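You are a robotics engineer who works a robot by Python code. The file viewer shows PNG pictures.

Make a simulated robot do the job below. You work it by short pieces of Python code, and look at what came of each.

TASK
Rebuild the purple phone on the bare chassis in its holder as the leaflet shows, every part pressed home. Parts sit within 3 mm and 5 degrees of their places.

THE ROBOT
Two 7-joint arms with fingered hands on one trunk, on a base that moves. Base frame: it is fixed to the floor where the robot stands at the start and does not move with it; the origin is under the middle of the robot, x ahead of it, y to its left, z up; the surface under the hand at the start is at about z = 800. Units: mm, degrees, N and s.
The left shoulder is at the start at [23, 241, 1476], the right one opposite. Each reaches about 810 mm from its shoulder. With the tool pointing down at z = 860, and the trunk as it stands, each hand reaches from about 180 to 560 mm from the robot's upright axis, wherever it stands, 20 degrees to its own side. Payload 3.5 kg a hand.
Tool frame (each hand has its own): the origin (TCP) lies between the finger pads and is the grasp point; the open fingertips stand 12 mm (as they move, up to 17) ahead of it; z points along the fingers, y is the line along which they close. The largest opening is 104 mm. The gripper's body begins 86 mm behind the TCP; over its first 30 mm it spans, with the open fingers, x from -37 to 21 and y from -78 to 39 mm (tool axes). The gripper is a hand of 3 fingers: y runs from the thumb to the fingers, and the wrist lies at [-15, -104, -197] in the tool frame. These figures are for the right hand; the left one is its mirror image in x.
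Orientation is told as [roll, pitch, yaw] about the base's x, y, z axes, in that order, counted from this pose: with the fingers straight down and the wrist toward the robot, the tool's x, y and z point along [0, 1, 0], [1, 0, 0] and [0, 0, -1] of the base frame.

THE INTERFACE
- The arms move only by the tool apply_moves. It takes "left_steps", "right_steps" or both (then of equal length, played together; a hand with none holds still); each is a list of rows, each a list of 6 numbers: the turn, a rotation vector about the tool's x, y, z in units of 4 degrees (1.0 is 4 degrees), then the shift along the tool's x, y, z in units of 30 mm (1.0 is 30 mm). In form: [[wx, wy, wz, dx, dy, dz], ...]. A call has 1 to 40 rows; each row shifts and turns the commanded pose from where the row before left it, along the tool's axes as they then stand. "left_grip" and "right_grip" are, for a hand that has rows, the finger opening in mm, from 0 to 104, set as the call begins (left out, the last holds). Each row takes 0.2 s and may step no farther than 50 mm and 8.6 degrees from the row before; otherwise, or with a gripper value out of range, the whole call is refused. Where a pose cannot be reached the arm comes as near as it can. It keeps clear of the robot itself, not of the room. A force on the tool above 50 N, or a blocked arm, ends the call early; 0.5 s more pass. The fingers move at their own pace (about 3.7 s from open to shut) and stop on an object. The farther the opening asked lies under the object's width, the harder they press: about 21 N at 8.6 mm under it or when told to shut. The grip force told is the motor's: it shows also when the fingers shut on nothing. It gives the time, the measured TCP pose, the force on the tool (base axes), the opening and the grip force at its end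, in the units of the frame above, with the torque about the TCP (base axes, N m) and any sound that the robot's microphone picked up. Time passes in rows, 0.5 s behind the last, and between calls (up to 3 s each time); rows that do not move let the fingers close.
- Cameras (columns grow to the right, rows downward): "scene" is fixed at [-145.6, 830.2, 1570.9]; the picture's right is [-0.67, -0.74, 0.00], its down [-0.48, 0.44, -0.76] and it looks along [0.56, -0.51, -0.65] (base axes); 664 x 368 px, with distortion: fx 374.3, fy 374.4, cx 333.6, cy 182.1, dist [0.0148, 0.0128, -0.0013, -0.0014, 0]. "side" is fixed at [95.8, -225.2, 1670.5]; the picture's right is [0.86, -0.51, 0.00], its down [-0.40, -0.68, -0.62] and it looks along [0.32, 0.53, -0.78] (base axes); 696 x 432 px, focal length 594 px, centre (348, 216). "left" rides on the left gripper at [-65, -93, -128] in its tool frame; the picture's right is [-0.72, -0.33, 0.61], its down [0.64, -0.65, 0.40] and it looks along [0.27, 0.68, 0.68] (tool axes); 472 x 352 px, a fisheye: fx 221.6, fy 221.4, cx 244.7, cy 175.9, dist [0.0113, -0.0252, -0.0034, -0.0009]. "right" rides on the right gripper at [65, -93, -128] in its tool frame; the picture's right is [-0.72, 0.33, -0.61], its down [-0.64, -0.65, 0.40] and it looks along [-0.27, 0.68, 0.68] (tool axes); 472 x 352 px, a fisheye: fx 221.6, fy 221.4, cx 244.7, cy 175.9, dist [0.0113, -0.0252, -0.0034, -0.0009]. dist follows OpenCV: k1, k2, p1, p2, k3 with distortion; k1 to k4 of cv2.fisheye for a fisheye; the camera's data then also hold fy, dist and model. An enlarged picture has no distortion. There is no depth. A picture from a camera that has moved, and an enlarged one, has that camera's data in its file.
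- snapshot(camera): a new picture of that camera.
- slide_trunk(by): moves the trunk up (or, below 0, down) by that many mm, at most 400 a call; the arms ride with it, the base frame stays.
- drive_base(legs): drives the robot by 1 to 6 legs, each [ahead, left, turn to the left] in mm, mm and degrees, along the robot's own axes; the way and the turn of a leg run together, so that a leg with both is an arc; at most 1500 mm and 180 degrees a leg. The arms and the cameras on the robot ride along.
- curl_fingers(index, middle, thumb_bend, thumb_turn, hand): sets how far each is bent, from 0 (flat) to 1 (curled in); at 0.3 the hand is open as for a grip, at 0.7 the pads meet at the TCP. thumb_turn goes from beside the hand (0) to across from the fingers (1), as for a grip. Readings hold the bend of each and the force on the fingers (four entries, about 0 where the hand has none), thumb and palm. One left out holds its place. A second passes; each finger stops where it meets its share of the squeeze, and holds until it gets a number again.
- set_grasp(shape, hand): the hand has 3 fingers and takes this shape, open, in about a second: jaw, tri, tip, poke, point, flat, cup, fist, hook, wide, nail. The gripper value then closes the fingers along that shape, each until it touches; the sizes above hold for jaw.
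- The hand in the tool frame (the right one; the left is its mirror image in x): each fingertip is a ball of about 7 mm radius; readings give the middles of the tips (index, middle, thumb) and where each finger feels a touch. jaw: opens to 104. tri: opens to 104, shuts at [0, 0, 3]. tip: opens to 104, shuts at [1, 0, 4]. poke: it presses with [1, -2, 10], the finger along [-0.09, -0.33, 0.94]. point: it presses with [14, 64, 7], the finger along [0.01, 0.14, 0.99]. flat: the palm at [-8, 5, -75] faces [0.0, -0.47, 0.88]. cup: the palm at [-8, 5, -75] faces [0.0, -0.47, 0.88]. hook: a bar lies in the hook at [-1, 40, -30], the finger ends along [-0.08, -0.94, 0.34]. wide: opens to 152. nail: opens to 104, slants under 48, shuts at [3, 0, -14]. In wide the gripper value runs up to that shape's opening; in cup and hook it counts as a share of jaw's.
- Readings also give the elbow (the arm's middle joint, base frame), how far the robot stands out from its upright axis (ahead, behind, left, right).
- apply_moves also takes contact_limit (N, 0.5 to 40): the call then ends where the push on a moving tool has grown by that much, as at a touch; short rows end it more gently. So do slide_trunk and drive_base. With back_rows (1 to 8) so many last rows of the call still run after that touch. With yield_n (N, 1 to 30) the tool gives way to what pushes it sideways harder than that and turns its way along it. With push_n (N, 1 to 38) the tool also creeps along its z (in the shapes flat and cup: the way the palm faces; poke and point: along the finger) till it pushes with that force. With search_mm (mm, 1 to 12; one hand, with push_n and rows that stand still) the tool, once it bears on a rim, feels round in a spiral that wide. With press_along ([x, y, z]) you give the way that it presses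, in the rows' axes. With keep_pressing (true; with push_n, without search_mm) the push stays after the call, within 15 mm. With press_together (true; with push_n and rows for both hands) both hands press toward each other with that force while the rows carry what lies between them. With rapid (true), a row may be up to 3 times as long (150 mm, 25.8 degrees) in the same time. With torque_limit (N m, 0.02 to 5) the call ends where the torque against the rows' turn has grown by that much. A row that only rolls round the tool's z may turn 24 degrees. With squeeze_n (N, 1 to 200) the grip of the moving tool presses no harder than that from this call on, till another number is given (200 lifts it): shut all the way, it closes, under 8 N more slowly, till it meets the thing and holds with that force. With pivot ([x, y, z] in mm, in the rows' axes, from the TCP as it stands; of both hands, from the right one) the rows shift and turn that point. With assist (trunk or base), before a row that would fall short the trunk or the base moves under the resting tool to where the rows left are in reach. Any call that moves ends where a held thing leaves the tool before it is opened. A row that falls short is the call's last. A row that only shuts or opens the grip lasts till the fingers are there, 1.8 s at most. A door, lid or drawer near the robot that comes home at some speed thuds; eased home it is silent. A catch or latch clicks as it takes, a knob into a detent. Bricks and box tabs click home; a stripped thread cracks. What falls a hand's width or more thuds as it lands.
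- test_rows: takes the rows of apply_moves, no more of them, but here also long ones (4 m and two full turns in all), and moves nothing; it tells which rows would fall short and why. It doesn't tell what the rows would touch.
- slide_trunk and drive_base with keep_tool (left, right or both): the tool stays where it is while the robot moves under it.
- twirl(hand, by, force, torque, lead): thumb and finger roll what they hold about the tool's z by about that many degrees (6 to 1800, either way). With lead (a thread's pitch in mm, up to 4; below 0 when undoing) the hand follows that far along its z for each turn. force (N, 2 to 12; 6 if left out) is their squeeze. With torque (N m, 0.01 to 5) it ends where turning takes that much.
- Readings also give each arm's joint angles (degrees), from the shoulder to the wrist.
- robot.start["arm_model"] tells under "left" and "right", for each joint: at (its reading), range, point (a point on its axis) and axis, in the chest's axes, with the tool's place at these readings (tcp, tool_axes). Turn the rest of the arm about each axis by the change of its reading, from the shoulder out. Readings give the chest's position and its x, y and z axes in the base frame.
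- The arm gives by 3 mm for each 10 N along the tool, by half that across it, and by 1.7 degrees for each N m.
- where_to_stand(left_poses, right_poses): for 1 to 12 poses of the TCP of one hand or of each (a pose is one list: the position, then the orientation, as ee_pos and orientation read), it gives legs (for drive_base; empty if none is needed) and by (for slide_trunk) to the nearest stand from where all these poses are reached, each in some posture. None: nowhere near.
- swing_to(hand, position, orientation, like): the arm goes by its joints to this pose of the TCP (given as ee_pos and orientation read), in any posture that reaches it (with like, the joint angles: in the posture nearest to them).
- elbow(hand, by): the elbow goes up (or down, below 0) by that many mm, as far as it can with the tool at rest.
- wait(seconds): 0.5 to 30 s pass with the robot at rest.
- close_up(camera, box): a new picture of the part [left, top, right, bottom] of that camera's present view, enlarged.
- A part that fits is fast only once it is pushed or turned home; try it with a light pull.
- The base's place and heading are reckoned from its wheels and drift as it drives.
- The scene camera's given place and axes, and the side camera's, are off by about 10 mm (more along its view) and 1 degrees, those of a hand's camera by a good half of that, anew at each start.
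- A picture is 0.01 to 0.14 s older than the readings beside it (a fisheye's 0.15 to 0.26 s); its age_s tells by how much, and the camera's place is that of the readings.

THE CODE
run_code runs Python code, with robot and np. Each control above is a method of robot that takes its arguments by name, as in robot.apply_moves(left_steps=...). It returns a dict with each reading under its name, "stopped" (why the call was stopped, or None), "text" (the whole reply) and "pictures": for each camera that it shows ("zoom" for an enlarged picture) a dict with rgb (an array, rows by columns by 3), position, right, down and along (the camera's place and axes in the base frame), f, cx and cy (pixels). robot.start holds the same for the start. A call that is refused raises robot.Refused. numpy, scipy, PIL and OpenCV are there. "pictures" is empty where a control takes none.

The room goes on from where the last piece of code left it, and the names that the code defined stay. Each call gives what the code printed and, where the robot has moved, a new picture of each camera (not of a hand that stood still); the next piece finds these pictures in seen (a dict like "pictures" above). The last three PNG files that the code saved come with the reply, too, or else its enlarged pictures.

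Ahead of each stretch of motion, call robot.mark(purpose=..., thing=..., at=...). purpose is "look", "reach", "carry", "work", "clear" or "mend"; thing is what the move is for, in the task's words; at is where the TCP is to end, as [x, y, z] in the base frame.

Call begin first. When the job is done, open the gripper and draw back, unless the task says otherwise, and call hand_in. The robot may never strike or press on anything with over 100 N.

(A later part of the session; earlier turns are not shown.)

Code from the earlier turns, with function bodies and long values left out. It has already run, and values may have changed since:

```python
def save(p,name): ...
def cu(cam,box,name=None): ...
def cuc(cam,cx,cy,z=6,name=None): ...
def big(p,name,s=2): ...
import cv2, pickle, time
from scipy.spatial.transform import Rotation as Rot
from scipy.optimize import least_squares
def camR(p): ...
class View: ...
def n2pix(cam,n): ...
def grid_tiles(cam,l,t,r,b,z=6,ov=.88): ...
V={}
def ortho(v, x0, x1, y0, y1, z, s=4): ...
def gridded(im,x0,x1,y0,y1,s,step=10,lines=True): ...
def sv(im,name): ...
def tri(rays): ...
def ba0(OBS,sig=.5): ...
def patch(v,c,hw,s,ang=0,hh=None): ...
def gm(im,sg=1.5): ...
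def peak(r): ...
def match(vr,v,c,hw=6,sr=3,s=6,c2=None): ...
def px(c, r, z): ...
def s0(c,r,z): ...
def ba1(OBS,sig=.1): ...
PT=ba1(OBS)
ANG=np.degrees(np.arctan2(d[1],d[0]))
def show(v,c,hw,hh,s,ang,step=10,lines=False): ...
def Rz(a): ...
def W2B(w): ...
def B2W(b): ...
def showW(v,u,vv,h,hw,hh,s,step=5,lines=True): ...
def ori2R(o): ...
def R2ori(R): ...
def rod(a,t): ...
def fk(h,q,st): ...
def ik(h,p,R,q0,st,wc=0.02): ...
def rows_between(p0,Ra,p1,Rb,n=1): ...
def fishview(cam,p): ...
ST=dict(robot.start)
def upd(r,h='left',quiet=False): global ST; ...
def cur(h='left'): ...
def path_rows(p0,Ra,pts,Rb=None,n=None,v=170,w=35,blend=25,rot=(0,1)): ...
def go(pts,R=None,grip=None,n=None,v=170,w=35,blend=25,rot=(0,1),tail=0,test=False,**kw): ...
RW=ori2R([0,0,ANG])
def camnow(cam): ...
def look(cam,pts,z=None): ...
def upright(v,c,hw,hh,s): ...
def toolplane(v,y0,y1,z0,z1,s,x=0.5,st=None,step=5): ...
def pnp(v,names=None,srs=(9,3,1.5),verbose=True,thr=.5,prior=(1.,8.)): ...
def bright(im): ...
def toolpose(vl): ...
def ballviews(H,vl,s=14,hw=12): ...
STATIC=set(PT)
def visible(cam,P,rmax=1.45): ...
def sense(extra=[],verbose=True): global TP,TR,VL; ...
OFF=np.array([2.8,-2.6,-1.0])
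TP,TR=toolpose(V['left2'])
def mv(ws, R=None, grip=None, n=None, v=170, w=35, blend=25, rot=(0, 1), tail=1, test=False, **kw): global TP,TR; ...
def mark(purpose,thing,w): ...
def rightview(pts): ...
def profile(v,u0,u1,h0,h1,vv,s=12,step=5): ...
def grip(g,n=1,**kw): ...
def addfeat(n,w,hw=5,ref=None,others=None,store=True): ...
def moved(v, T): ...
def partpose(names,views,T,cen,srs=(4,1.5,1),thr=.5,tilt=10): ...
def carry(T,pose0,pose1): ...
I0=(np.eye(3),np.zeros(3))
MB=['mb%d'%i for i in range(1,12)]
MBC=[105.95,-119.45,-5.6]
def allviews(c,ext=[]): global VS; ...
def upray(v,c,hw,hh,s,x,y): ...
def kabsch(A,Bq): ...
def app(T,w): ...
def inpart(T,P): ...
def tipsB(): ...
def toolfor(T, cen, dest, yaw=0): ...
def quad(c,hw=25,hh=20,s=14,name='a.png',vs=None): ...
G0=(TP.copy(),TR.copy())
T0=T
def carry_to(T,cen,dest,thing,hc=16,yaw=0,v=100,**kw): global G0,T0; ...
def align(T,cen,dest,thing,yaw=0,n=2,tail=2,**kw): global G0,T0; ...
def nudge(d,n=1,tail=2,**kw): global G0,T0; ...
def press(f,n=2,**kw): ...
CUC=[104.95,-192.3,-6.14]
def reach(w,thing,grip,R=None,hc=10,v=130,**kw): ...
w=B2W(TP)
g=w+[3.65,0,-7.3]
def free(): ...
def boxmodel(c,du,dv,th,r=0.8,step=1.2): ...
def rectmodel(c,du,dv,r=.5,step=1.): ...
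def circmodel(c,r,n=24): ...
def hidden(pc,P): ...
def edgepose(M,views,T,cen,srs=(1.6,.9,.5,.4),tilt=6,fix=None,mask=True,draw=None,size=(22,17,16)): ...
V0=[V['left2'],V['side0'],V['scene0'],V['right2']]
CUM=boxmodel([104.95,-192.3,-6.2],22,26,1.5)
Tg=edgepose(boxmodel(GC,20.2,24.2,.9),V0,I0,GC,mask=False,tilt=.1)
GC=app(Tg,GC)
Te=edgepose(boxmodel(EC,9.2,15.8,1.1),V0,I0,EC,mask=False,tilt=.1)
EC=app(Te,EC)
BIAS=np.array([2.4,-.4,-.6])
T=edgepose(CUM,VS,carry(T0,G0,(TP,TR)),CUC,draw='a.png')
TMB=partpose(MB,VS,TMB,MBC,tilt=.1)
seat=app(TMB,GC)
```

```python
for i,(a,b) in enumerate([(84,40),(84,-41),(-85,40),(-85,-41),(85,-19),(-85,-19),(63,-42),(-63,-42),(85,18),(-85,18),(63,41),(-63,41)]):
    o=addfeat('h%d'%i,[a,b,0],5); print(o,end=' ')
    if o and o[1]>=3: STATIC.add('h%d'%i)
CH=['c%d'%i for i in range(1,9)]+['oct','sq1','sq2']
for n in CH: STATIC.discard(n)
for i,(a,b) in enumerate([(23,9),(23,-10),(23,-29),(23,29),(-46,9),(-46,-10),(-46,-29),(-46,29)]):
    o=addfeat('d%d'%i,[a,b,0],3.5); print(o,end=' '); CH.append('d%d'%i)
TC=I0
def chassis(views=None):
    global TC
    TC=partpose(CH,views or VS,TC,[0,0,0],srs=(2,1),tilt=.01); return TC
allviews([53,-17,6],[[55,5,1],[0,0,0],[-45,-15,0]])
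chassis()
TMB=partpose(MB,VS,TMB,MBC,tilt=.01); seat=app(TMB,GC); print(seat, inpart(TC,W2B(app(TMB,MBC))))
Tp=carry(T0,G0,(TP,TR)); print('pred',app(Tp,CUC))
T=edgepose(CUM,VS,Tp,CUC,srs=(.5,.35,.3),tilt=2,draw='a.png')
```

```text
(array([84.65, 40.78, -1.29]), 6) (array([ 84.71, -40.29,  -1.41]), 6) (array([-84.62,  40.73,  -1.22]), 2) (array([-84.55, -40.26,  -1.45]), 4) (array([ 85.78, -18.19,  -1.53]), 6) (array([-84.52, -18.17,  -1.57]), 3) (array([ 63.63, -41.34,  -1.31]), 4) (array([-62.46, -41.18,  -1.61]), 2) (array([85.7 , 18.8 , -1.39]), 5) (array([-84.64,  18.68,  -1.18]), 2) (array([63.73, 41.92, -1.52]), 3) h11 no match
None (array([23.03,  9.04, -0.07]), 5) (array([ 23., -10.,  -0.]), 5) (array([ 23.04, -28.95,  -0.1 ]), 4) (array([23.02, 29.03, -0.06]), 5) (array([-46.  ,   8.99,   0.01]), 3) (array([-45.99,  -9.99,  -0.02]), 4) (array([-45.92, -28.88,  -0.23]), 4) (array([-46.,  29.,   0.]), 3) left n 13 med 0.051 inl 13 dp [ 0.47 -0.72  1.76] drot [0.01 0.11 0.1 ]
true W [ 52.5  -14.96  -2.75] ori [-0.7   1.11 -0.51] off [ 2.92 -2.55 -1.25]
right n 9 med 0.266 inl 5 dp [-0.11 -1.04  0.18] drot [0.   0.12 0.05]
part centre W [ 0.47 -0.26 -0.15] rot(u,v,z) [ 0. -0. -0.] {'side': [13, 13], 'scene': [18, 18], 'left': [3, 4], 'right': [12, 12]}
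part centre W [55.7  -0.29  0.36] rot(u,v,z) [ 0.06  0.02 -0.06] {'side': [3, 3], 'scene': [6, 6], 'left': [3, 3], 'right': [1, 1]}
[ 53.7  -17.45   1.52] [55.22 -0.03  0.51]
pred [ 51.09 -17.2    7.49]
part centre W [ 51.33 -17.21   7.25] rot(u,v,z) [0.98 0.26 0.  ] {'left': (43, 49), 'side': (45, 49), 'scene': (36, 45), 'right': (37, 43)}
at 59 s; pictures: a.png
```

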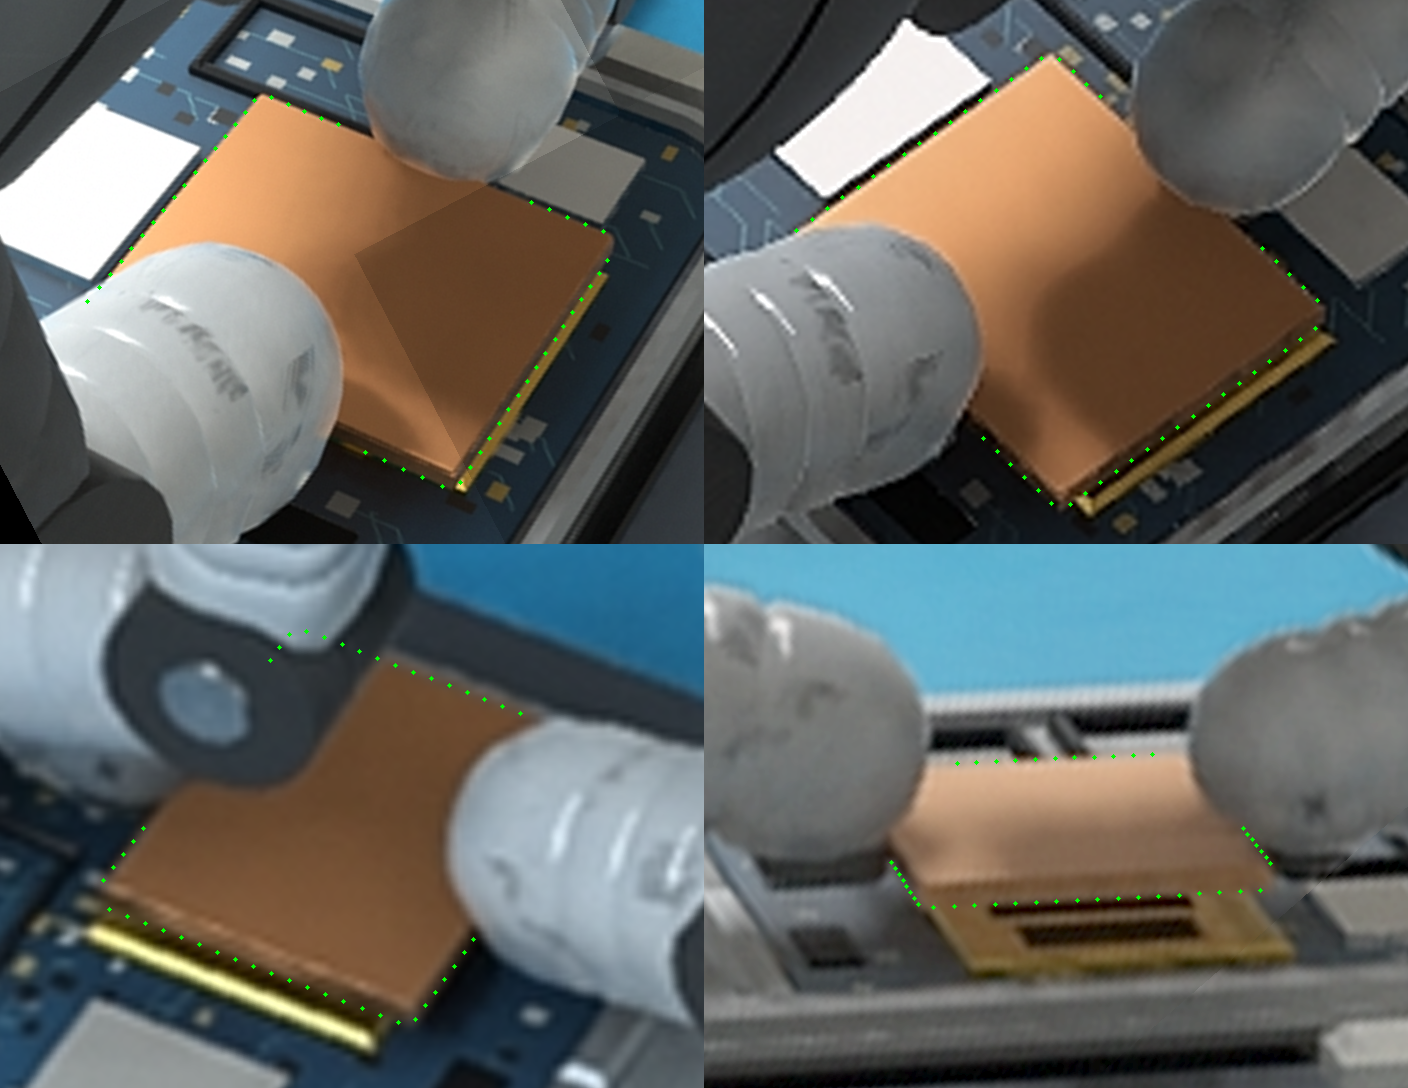

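```python
def track(M,cen,ext=[],srs=(.5,.35,.3),size=(22,17,16),tilt=2):
    global T
    Tp=carry(T0,G0,(TP,TR)); allviews(app(Tp,cen),ext); Tp=carry(T0,G0,(TP,TR)); print('pred',app(Tp,cen))
    T=edgepose(M,VS,Tp,cen,srs=srs,tilt=tilt,draw='a.png',size=size); return app(T,cen)
d=np.array([seat[0],seat[1],5.4])-app(T,CUC)
mark('carry','copper shield',B2W(TP)+d)
r=nudge(d,n=2)
c=track(CUM,CUC); print(c-seat)
```

```text
t 59.4 pos [353.6, 330.7, 812.8] W [ 53.68 -13.38  -4.9 ] ori [-0.6, 1.1, 15.9] F [0.1, 0.3, -0.3] gap 15.7 gf 5.2 ff [7.6, 0.0, 0.1, 0.1, 7.9, 0.1] tips [[-2.5, 13.7, -13.5], [8.7, -2.6, -55.7], [-2.7, -17.0, -14.5]] stopped None ['left_mean force: [0.33, 0.06, -0.23]', 'left_touch: [[-1.6, 10.6, -9.4], -, [-4.2, -12.4, -9.0]]', 'right_mean force: [-0.02, -0.12, 0.07]', "left joints allow a turn about the tool's z of: [50.0, -200.0]"]
left n 13 med 0.058 inl 13 dp [ 0.73 -1.05  2.72] drot [-0.11  0.12  0.04]
true W [ 55.11 -15.93  -4.75] ori [-0.66  1.18 -0.51] off [ 2.1  -2.03  0.15]
right n 5 med 0.019 inl 5 dp [-0.95 -0.41  0.28] drot [-0.02  0.1  -0.03]
pred [ 53.94 -18.18   5.25]
part centre W [ 54.   -18.04   5.07] rot(u,v,z) [ 0.5   0.   -0.23] {'left': (45, 49), 'side': (39, 49), 'scene': (37, 45), 'right': (37, 43)}
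[ 0.3  -0.59  3.56]
at 59 s; pictures: scene, side, a.png
```

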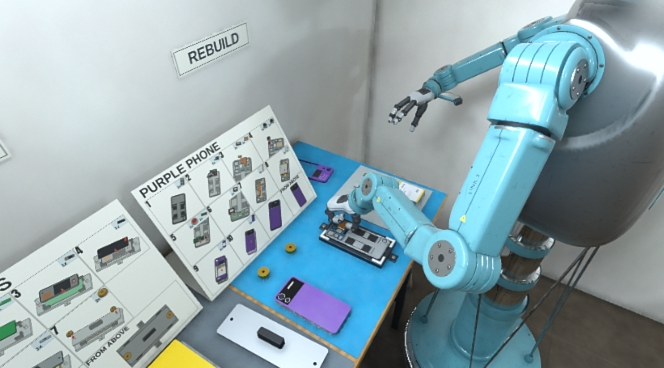

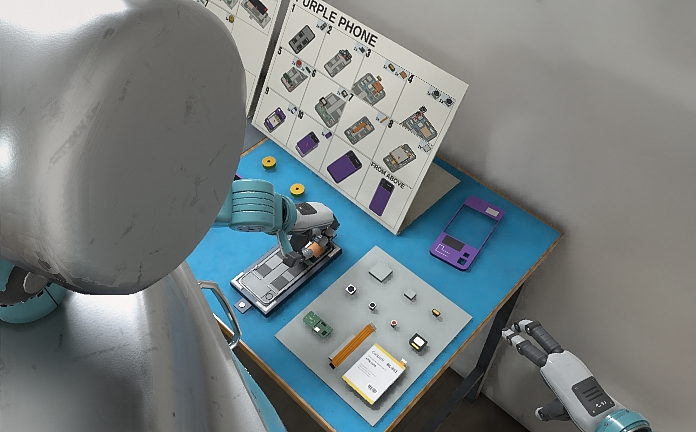

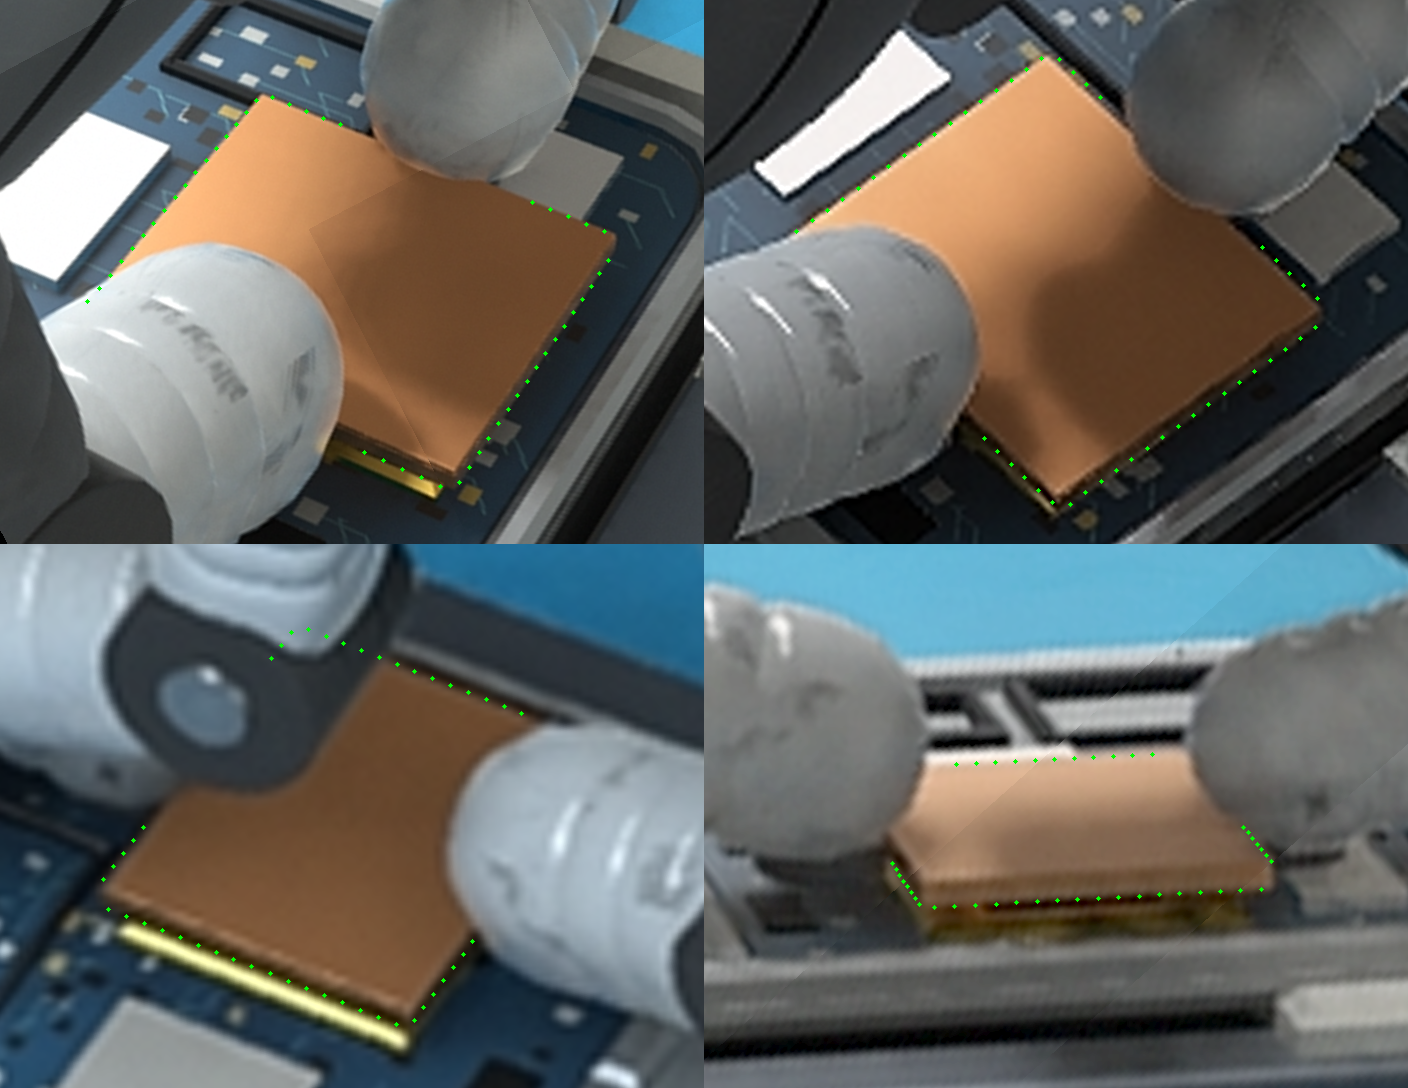

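```python
mark('clear','copper shield',B2W(TP))
r=nudge([-.1,.4,-.2],tail=3,grip=23)
def rest(M,cen,dest,srs=(1.3,.7,.4,.3),size=(22,17,16),ext=[]):
    global T
    allviews(dest,ext); T=edgepose(M,VS,(np.eye(3),W2B(dest)-W2B(cen)),cen,srs=srs,draw='a.png',size=size); print('from seat',app(T,cen)-dest)
rest(CUM,CUC,[seat[0],seat[1],2.8])
```

```text
t 61.0 pos [353.7, 330.8, 812.9] W [ 53.81 -13.31  -4.8 ] ori [-0.6, 1.1, 15.9] F [0.5, 0.5, 0.4] gap 22.2 gf 0.1 ff [0.1, 0.0, 0.0, 0.1, 0.0, 0.0] tips [[-3.1, 18.1, -13.8], [9.0, -4.7, -48.2], [-2.8, -19.6, -15.5]] stopped None ['left_mean force: [0.05, -0.03, -0.18]', 'right_mean force: [-0.6, 0.0, 0.13]', "left joints allow a turn about the tool's z of: [50.0, -200.0]"]
left n 13 med 0.044 inl 13 dp [ 0.53 -0.67  2.48] drot [-0.15  0.09  0.05]
true W [ 55.11 -15.6   -4.87] ori [-0.69  1.14 -0.51] off [ 1.9  -1.81 -0.07]
right n 6 med 0.091 inl 6 dp [-0.96 -0.51  0.33] drot [-0.01  0.13 -0.04]
part centre W [ 53.84 -17.29   3.85] rot(u,v,z) [-1.78  3.85 -2.42] {'left': (38, 59), 'side': (37, 60), 'scene': (49, 60), 'right': (35, 66)}
from seat [0.13 0.16 1.05]
at 61 s; pictures: scene, left, side, a.png
```

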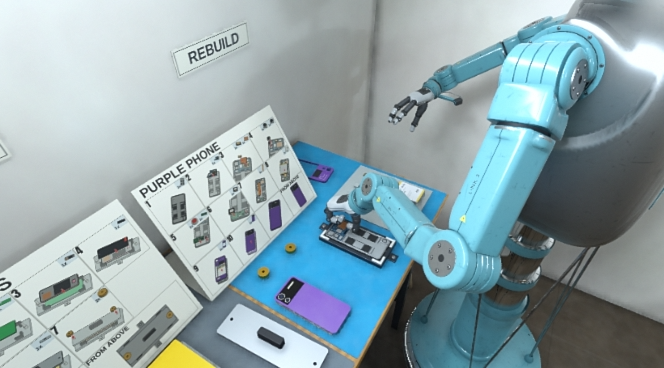

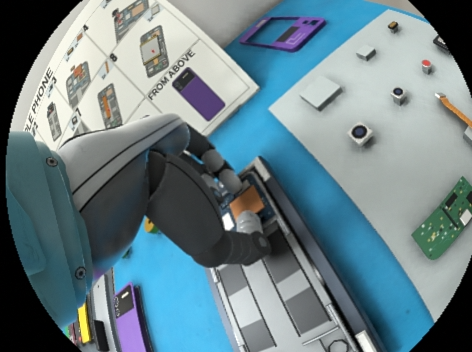

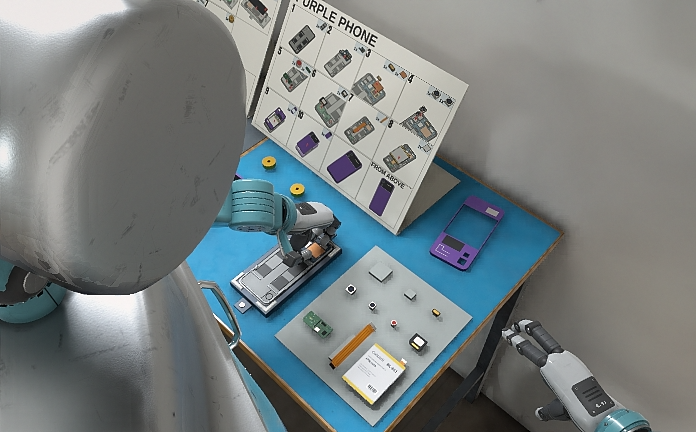

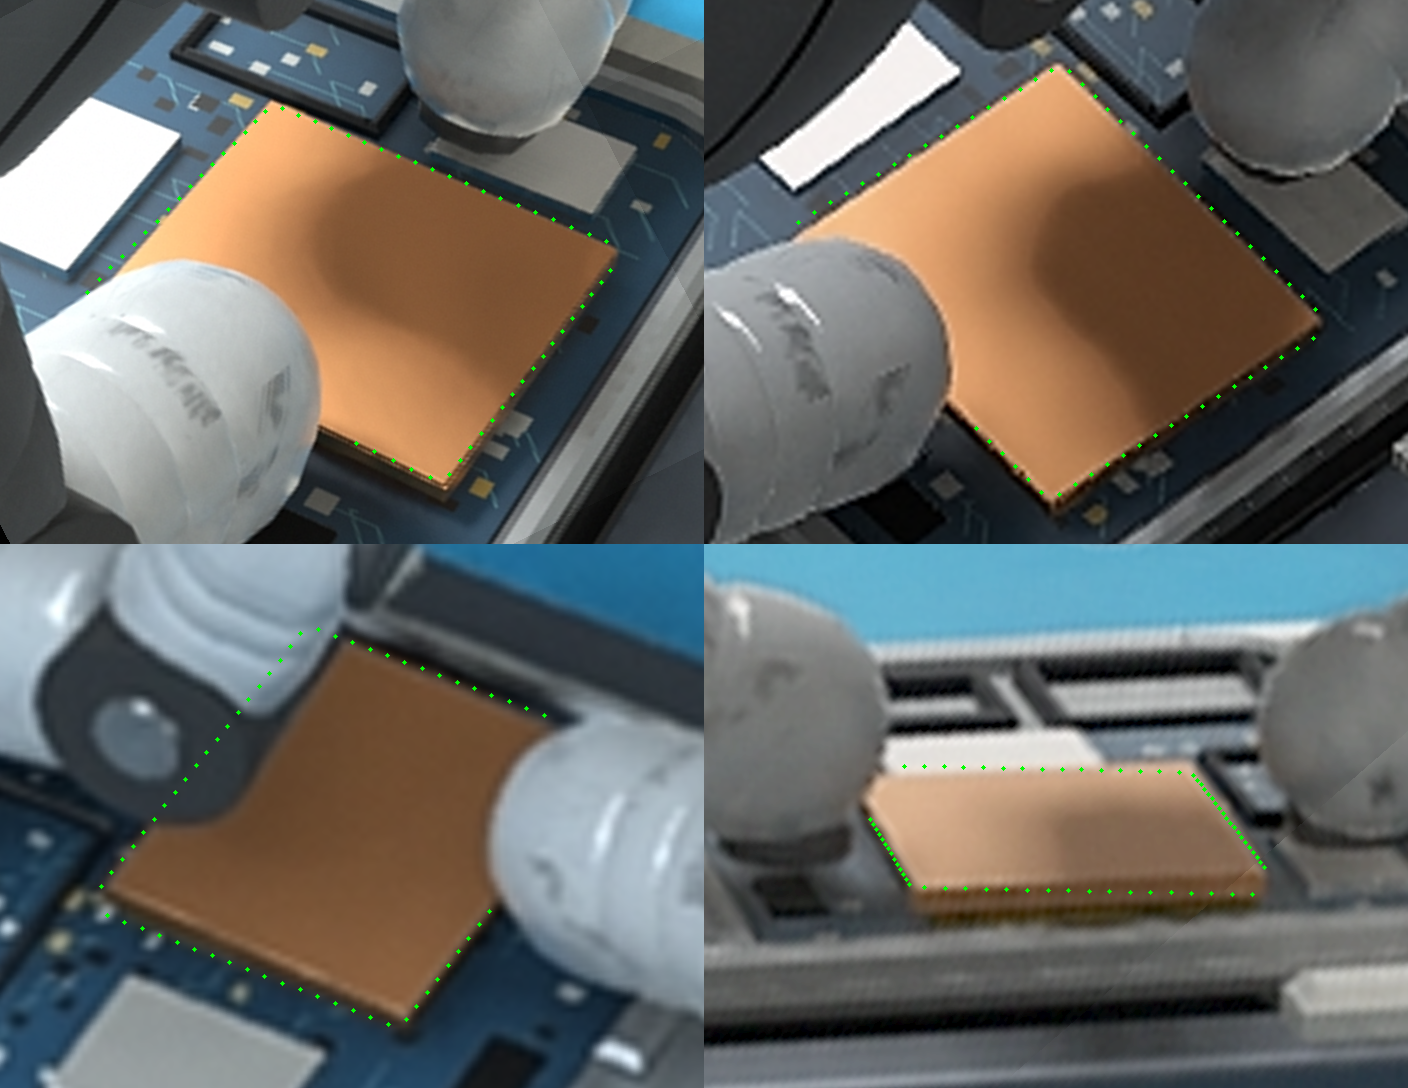

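```python
CUT=rectmodel([104.95,-192.3,-6.14],21.8,25.8)
T=edgepose(CUT,VS,(np.eye(3),W2B([seat[0],seat[1],2.8])-W2B(CUC)),CUC,srs=(1,.5,.3),tilt=2); c=app(T,CUC); print(c-seat)
def presshome(c,thing,g=2,f=9,R=None,n=5,xoff=3.2,yoff=1.5,nrow=3,up=2.5):
    # nail shape: nails' undersides are about 6.5 mm above the TCP
    R=RW if R is None else R
    w=B2W(TP); h=max(c[2]+up-6.5,w[2]+1); t=B2W(W2B([c[0],c[1],h])+R[:,0]*xoff+R[:,1]*yoff)
    mark('work',thing,t-[0,0,up+1])
    mv([[w[0],w[1],h+1],t],R,n=2,blend=1,tail=0) if False else None
    rows=path_rows(TP,TR,[W2B(t)],R,n=1)
    return rows,t
w=B2W(TP)
if np.abs(c-seat)[:2].max()<.8:
    mark('work','copper shield',w-[0,0,1])
    mv([w+[0,0,4]],RW,grip=2,n=1,tail=2)
    r=press(9,3)
    allviews(c); T=edgepose(CUT,VS,(np.eye(3),W2B([seat[0],seat[1],2.0])-W2B(CUC)),CUC,srs=(1,.5,.3),tilt=2,draw='a.png')
```

```text
part centre W [ 53.66 -17.49   3.39] rot(u,v,z) [ 0.18 -0.36 -2.04] {'left': (62, 69), 'side': (64, 72), 'scene': (54, 70), 'right': (56, 77)}
[-0.05 -0.03  1.87]
t 62.1 pos [353.1, 332.3, 816.1] W [ 53.66 -11.71  -1.6 ] ori [0.0, -0.1, 16.5] F [-0.8, 0.3, 0.8] gap 2.6 gf 0.1 ff [0.0, 0.0, 0.0, 0.0, 0.0, 0.0] tips [[-4.0, 5.4, -12.7], [9.0, -4.7, -48.2], [-2.1, -10.4, -14.1]] stopped None ['left_mean force: [0.11, 0.01, 0.23]', 'right_mean force: [-0.16, -0.12, -0.15]', "left joints allow a turn about the tool's z of: [50.0, -210.0]"]
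t 63.2 pos [353.1, 331.9, 810.1] W [ 53.55 -12.09  -7.6 ] ori [-0.2, -0.3, 16.5] F [0.8, 2.3, 6.7] gap 0.1 gf 4.5 ff [10.8, 0.0, 0.0, 0.0, 0.1, 0.0] tips [[-4.6, 3.6, -14.9], [7.6, -2.5, -51.8], [-3.3, -6.6, -15.8]] stopped None ['left_mean force: [0.1, 1.13, 3.82]', 'left_touch: [[-6.9, 2.7, -11.0], -, -]', 'right_mean force: [-0.06, -0.02, -0.35]', "left joints allow a turn about the tool's z of: [50.0, -200.0]", 'heard: snap']
left n 12 med 0.052 inl 12 dp [-0.85 -1.11  1.96] drot [ 0.05  0.13 -0.05]
true W [ 57.05 -15.16  -6.38] ori [-0.15 -0.27  0.05] off [ 4.23 -1.94  1.22]
right n 6 med 0.077 inl 6 dp [-1.14 -0.14  0.25] drot [-0.01  0.09 -0.04]
part centre W [ 53.38 -17.48   1.96] rot(u,v,z) [ 0.58  0.37 -1.28] {'left': (29, 35), 'side': (34, 43), 'scene': (38, 41), 'right': (40, 42)}
at 63 s; pictures: scene, left, side, a.png
```

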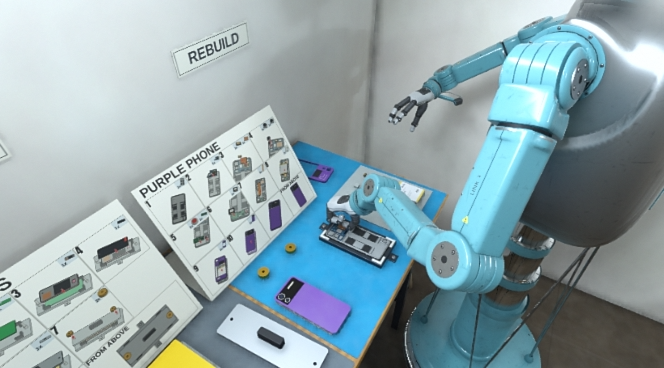

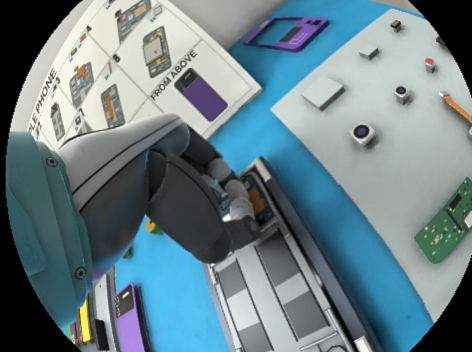

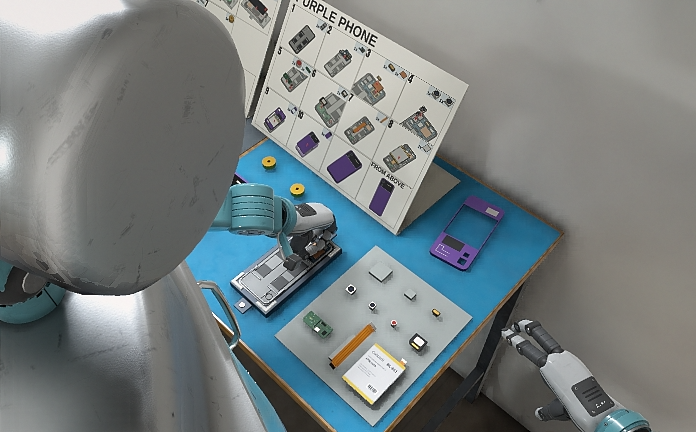

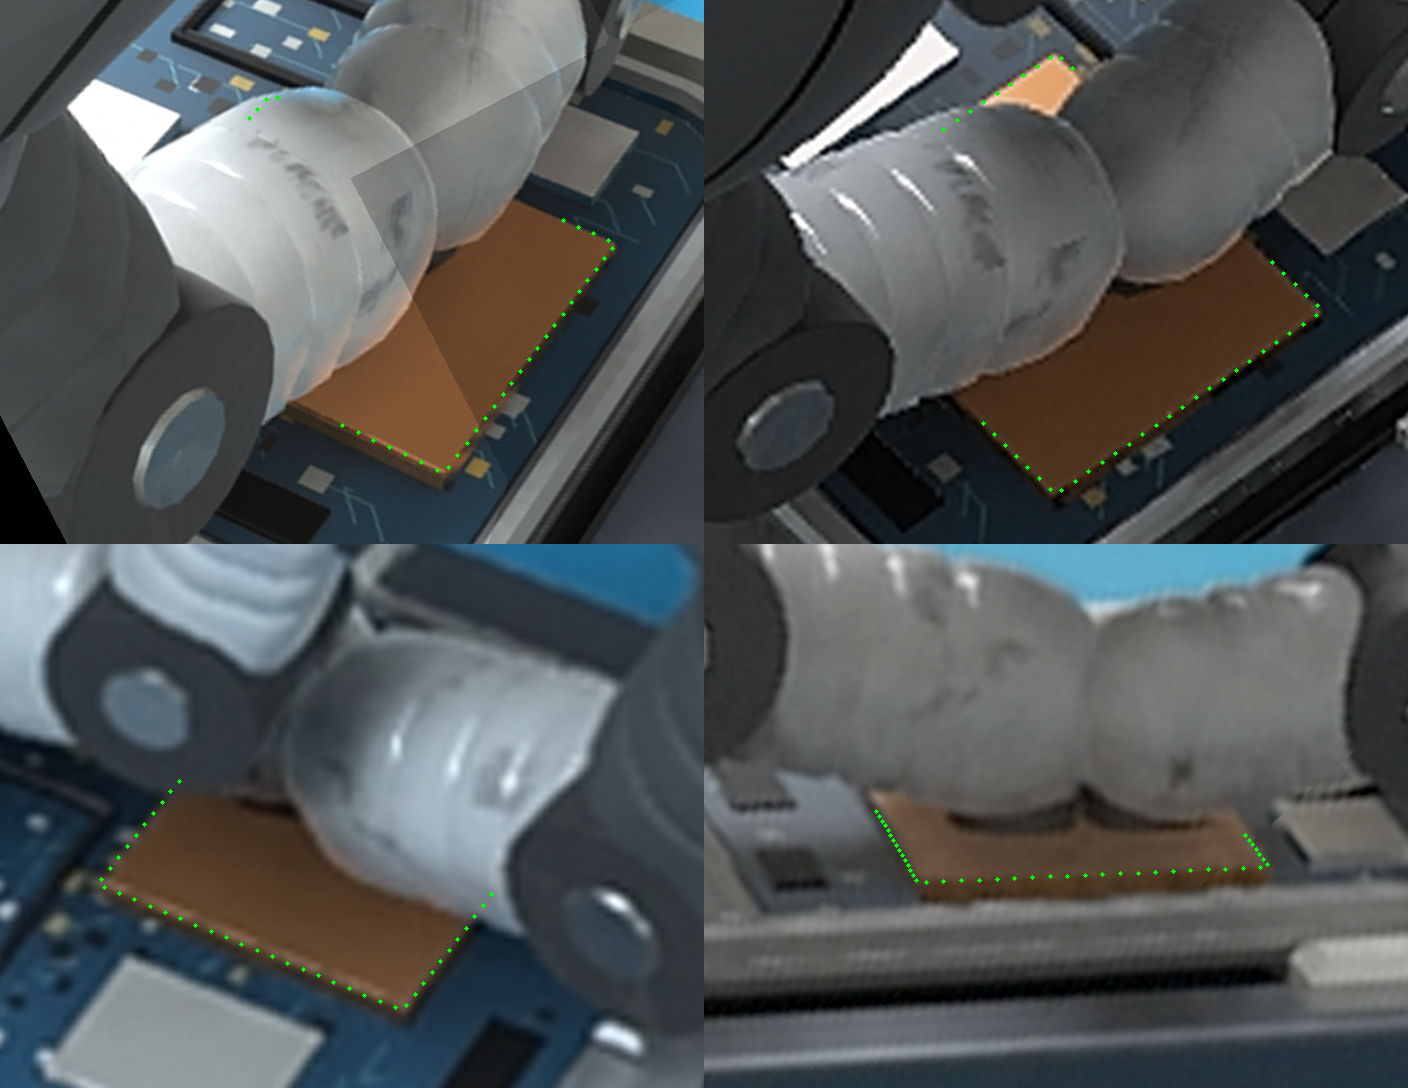

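```python
def unload():
    global TP
    TP=cur()[0]+OFF*[1,1,.5]-[0,0,.33*ST['left_force'][2]]
unload()
EAC=[104.85,-246.85,-3.36]
reach([107.0,-243.8,-5],'earpiece',13,hc=12)
STATIC.discard('ear')
allviews([105,-247,-3])
print(B2W(tipsB()))
sv(profile(VS[3],60,150,-15,20,-246.85,16),'a.png')
def stadium(c,du,dv,n=8):
    r=du/2; M=[]
    for t in np.linspace(-(dv/2-r),dv/2-r,7):
        for sg in (1,-1): M.append((np.array(c)+[sg*r,t,0],np.array([sg,0,0.]),0))
    for sg in (1,-1):
        for a in np.linspace(0,np.pi,n)[1:-1]:
            nn=np.array([np.cos(a),sg*np.sin(a),0]); M.append((np.array(c)+[0,sg*(dv/2-r),0]+r*nn,nn,0))
    return M
EAM=stadium(EAC,4.8,11.1)
T=edgepose(EAM,V0,I0,EAC,mask=False,draw='b.png',size=(14,10,24),srs=(.6,.4))
```

```text
t 67.1 pos [467.5, 126.9, 814.1] W [ 104.52 -241.25   -3.6 ] ori [0.3, 0.0, 16.5] F [0.1, 0.4, 0.7] gap 13.1 gf 0.1 ff [0.0, 0.1, 0.0, 0.0, 0.0, 0.1] tips [[-3.1, 13.5, -12.7], [8.3, -3.7, -48.1], [-1.9, -13.7, -14.2]] stopped None ['left_mean force: [-0.02, 0.04, 0.26]', 'right_mean force: [-0.42, 0.2, -0.14]', "left joints allow a turn about the tool's z of: [130.0, -40.0]"]
left n 10 med 0.284 inl 6 dp [-2.71 -0.45  0.43] drot [ 0.08 -0.13 -0.  ]
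true W [ 106.21 -242.59   -3.91] ori [ 0.23 -0.24  0.03] off [ 2.01 -0.8  -0.31]
right n 9 med 0.102 inl 9 dp [-0.64  0.12 -0.32] drot [0.04 0.05 0.06]
[[ 119.66 -245.73    8.83]
 [ 102.3  -234.48   44.21]
 [  92.45 -244.56   10.22]]
part centre W [ 104.83 -246.84   -3.22] rot(u,v,z) [-0.15  0.44 -0.26] {'left': (24, 26), 'side': (26, 26), 'scene': (25, 26), 'right': (26, 26)}
at 67 s; pictures: scene, left, side, a.png, b.png
```

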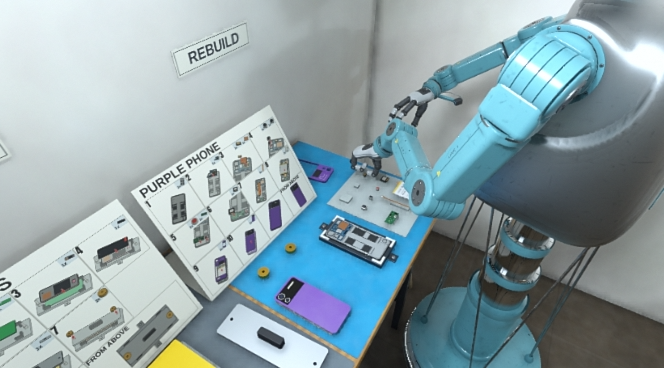

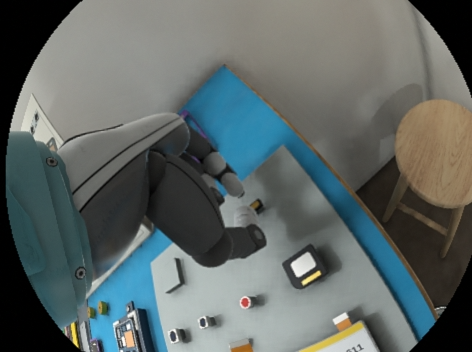

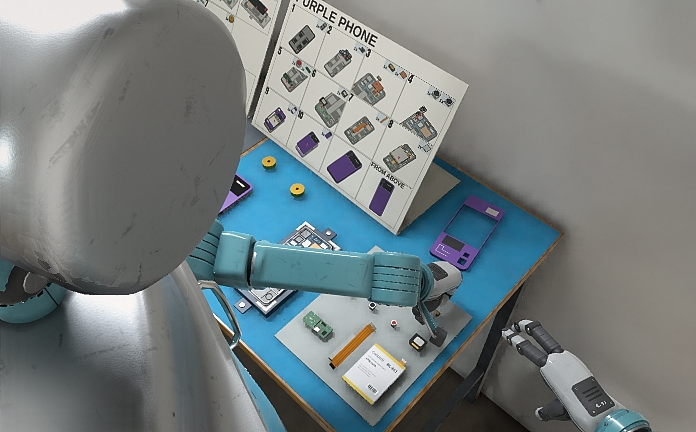

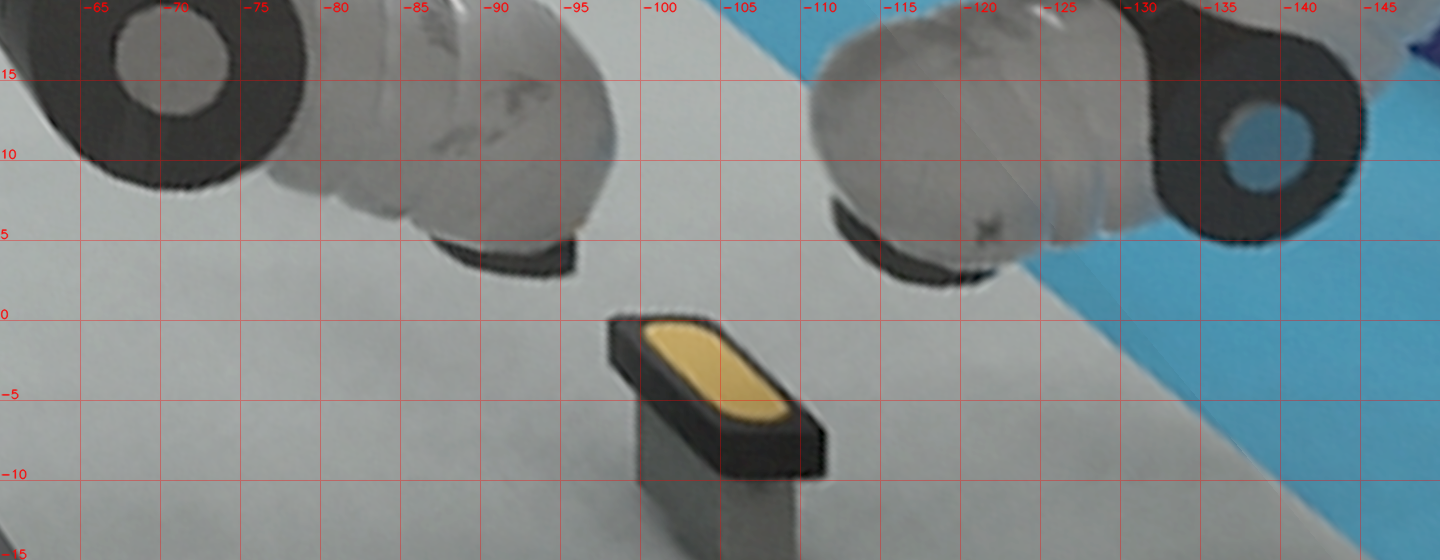

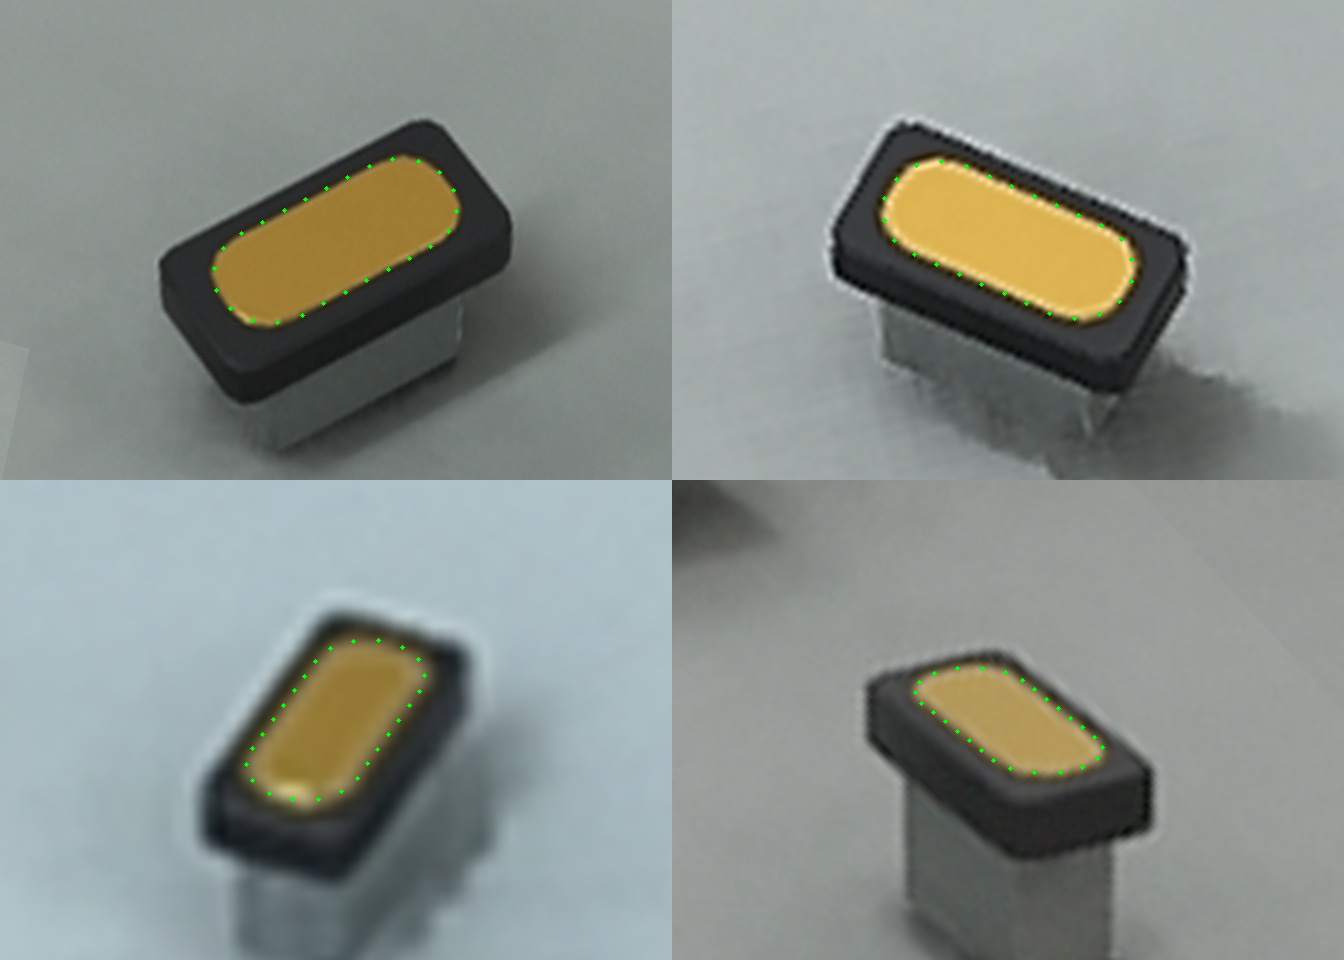

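```python
def sense(extra=[],verbose=True,chas=True):
    global TP,TR,VL
    p,R=cur(); pc=camnow('left').pose()[0]
    def ok(P): return visible('left',P) and np.linalg.norm(P-p)<330 and (pc[2]-P[2])/np.linalg.norm(pc-P)>.42
    names=[n for n in STATIC if ok(PT[n])]
    tp=[p+OFF+R@t for t in ST['left_fingertips'][::2]]
    VL=look('left',list(extra)+tp+[PT[n] for n in names])
    p0,R0=VL.pose(); VL.fix=(p0+[-.8,-1.,1.8],Rot.from_rotvec(np.radians([0,.1,.06])).as_matrix()@R0)
    pnp(VL,names,srs=(4.5,2,1),verbose=verbose,prior=(.1,1.2))
    TP,TR=toolpose(VL); print('true W',B2W(TP),'ori',R2ori(TR)-[0,0,ANG],'off',TP-p,'out',[n for n in names if n not in VL.ob])
    return VL
STATIC.add('ear')
allviews([105,-247,-3]); print(VL.ob.keys())
def tipviews(name='b.png'):
    sv(ballviews(dict(zip(['left','side','scene','right'],VS)),VL),name)
tipviews(); print(B2W(tipsB()))
```

```text
left n 6 med 0.101 inl 5 dp [-1.35  0.21 -0.75] drot [ 0.06  0.02 -0.03]
true W [ 106.04 -242.89   -3.69] ori [0.28 0.01 0.07] off [ 1.93 -1.14 -0.09] out ['fr2', 'm2', 'h6', 'fr3', 'fr1']
right n 10 med 0.107 inl 10 dp [-0.5  -0.05 -0.27] drot [0.04 0.08 0.07]
dict_keys(['spk', 'm1', 'cam2', 'ear', 'red'])
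[[ 119.54 -246.04    9.  ]
 [ 102.33 -234.83   44.45]
 [  92.34 -244.88   10.51]]
at 67 s; pictures: b.png
```

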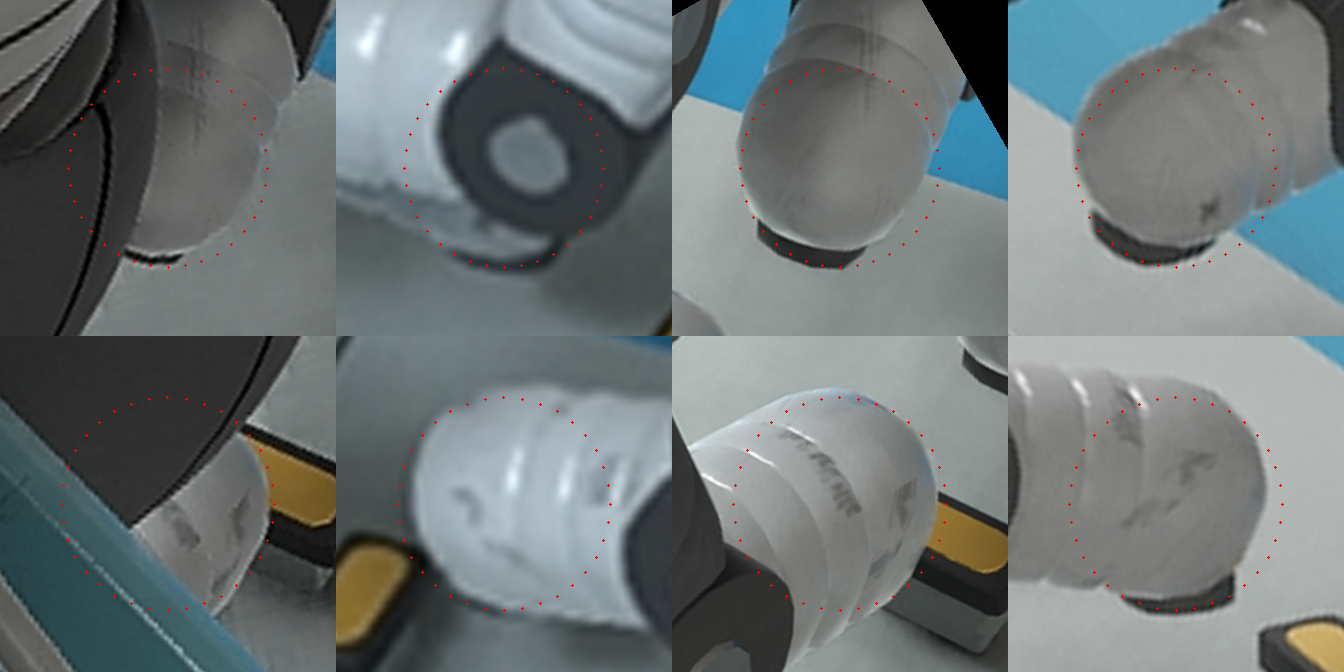

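```python
STATIC.discard('ear')
def pick(d,thing,M,cen,Ti=I0,sq=5,size=(14,10,24),tol=1.2,ngrip=4):
    global T
    w=B2W(TP); d=np.array(d,float); g=w+d
    mark('reach',thing,g)
    mv([w+d*[1,1,.35],g],n=4,blend=3,tail=1)
    sense([W2B(cen)])
    if not(free() and np.abs(B2W(TP)-g).max()<tol): print('NOT CLOSED',B2W(TP)-g); return False
    grip(0,ngrip,squeeze_n=sq)
    allviews(app(Ti,cen)); T=edgepose(M,VS,Ti,cen,draw='a.png',size=size,srs=(1.5,.8,.4,.3)); print(inpart(T,tipsB())); return True
ok=pick([.2,-.8,-14],'earpiece',EAM,EAC)
sv(profile(VS[3],60,150,-15,20,-246.85,16),'b.png')
```

```text
t 68.1 pos [467.7, 126.9, 797.8] W [ 104.71 -241.31  -19.9 ] ori [0.3, 0.1, 16.4] F [0.2, 0.7, 0.0] gap 13.1 gf 0.0 ff [0.0, 0.0, 0.0, 0.0, 0.1, 0.1] tips [[-3.1, 13.5, -12.7], [8.3, -3.7, -48.1], [-1.9, -13.7, -14.2]] stopped None ["left joints allow a turn about the tool's z of: [120.0, -40.0]"]
pnp fail 2
Traceback (most recent call last):
  File "code60", line 12, in <module>
    ok=pick([.2,-.8,-14],'earpiece',EAM,EAC)
  File "code60", line 8, in pick
    sense([W2B(cen)])
    ~~~~~^^^^^^^^^^^^
  File "code59", line 11, in sense
    TP,TR=toolpose(VL); print('true W',B2W(TP),'ori',R2ori(TR)-[0,0,ANG],'off',TP-p,'out',[n for n in names if n not in VL.ob])
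                                                                                                                        ^^^^^
AttributeError: 'View' object has no attribute 'ob'
at 68 s; pictures: scene, left, side, 1040_zoom.png, 1041_zoom.png, 1042_zoom.png
```

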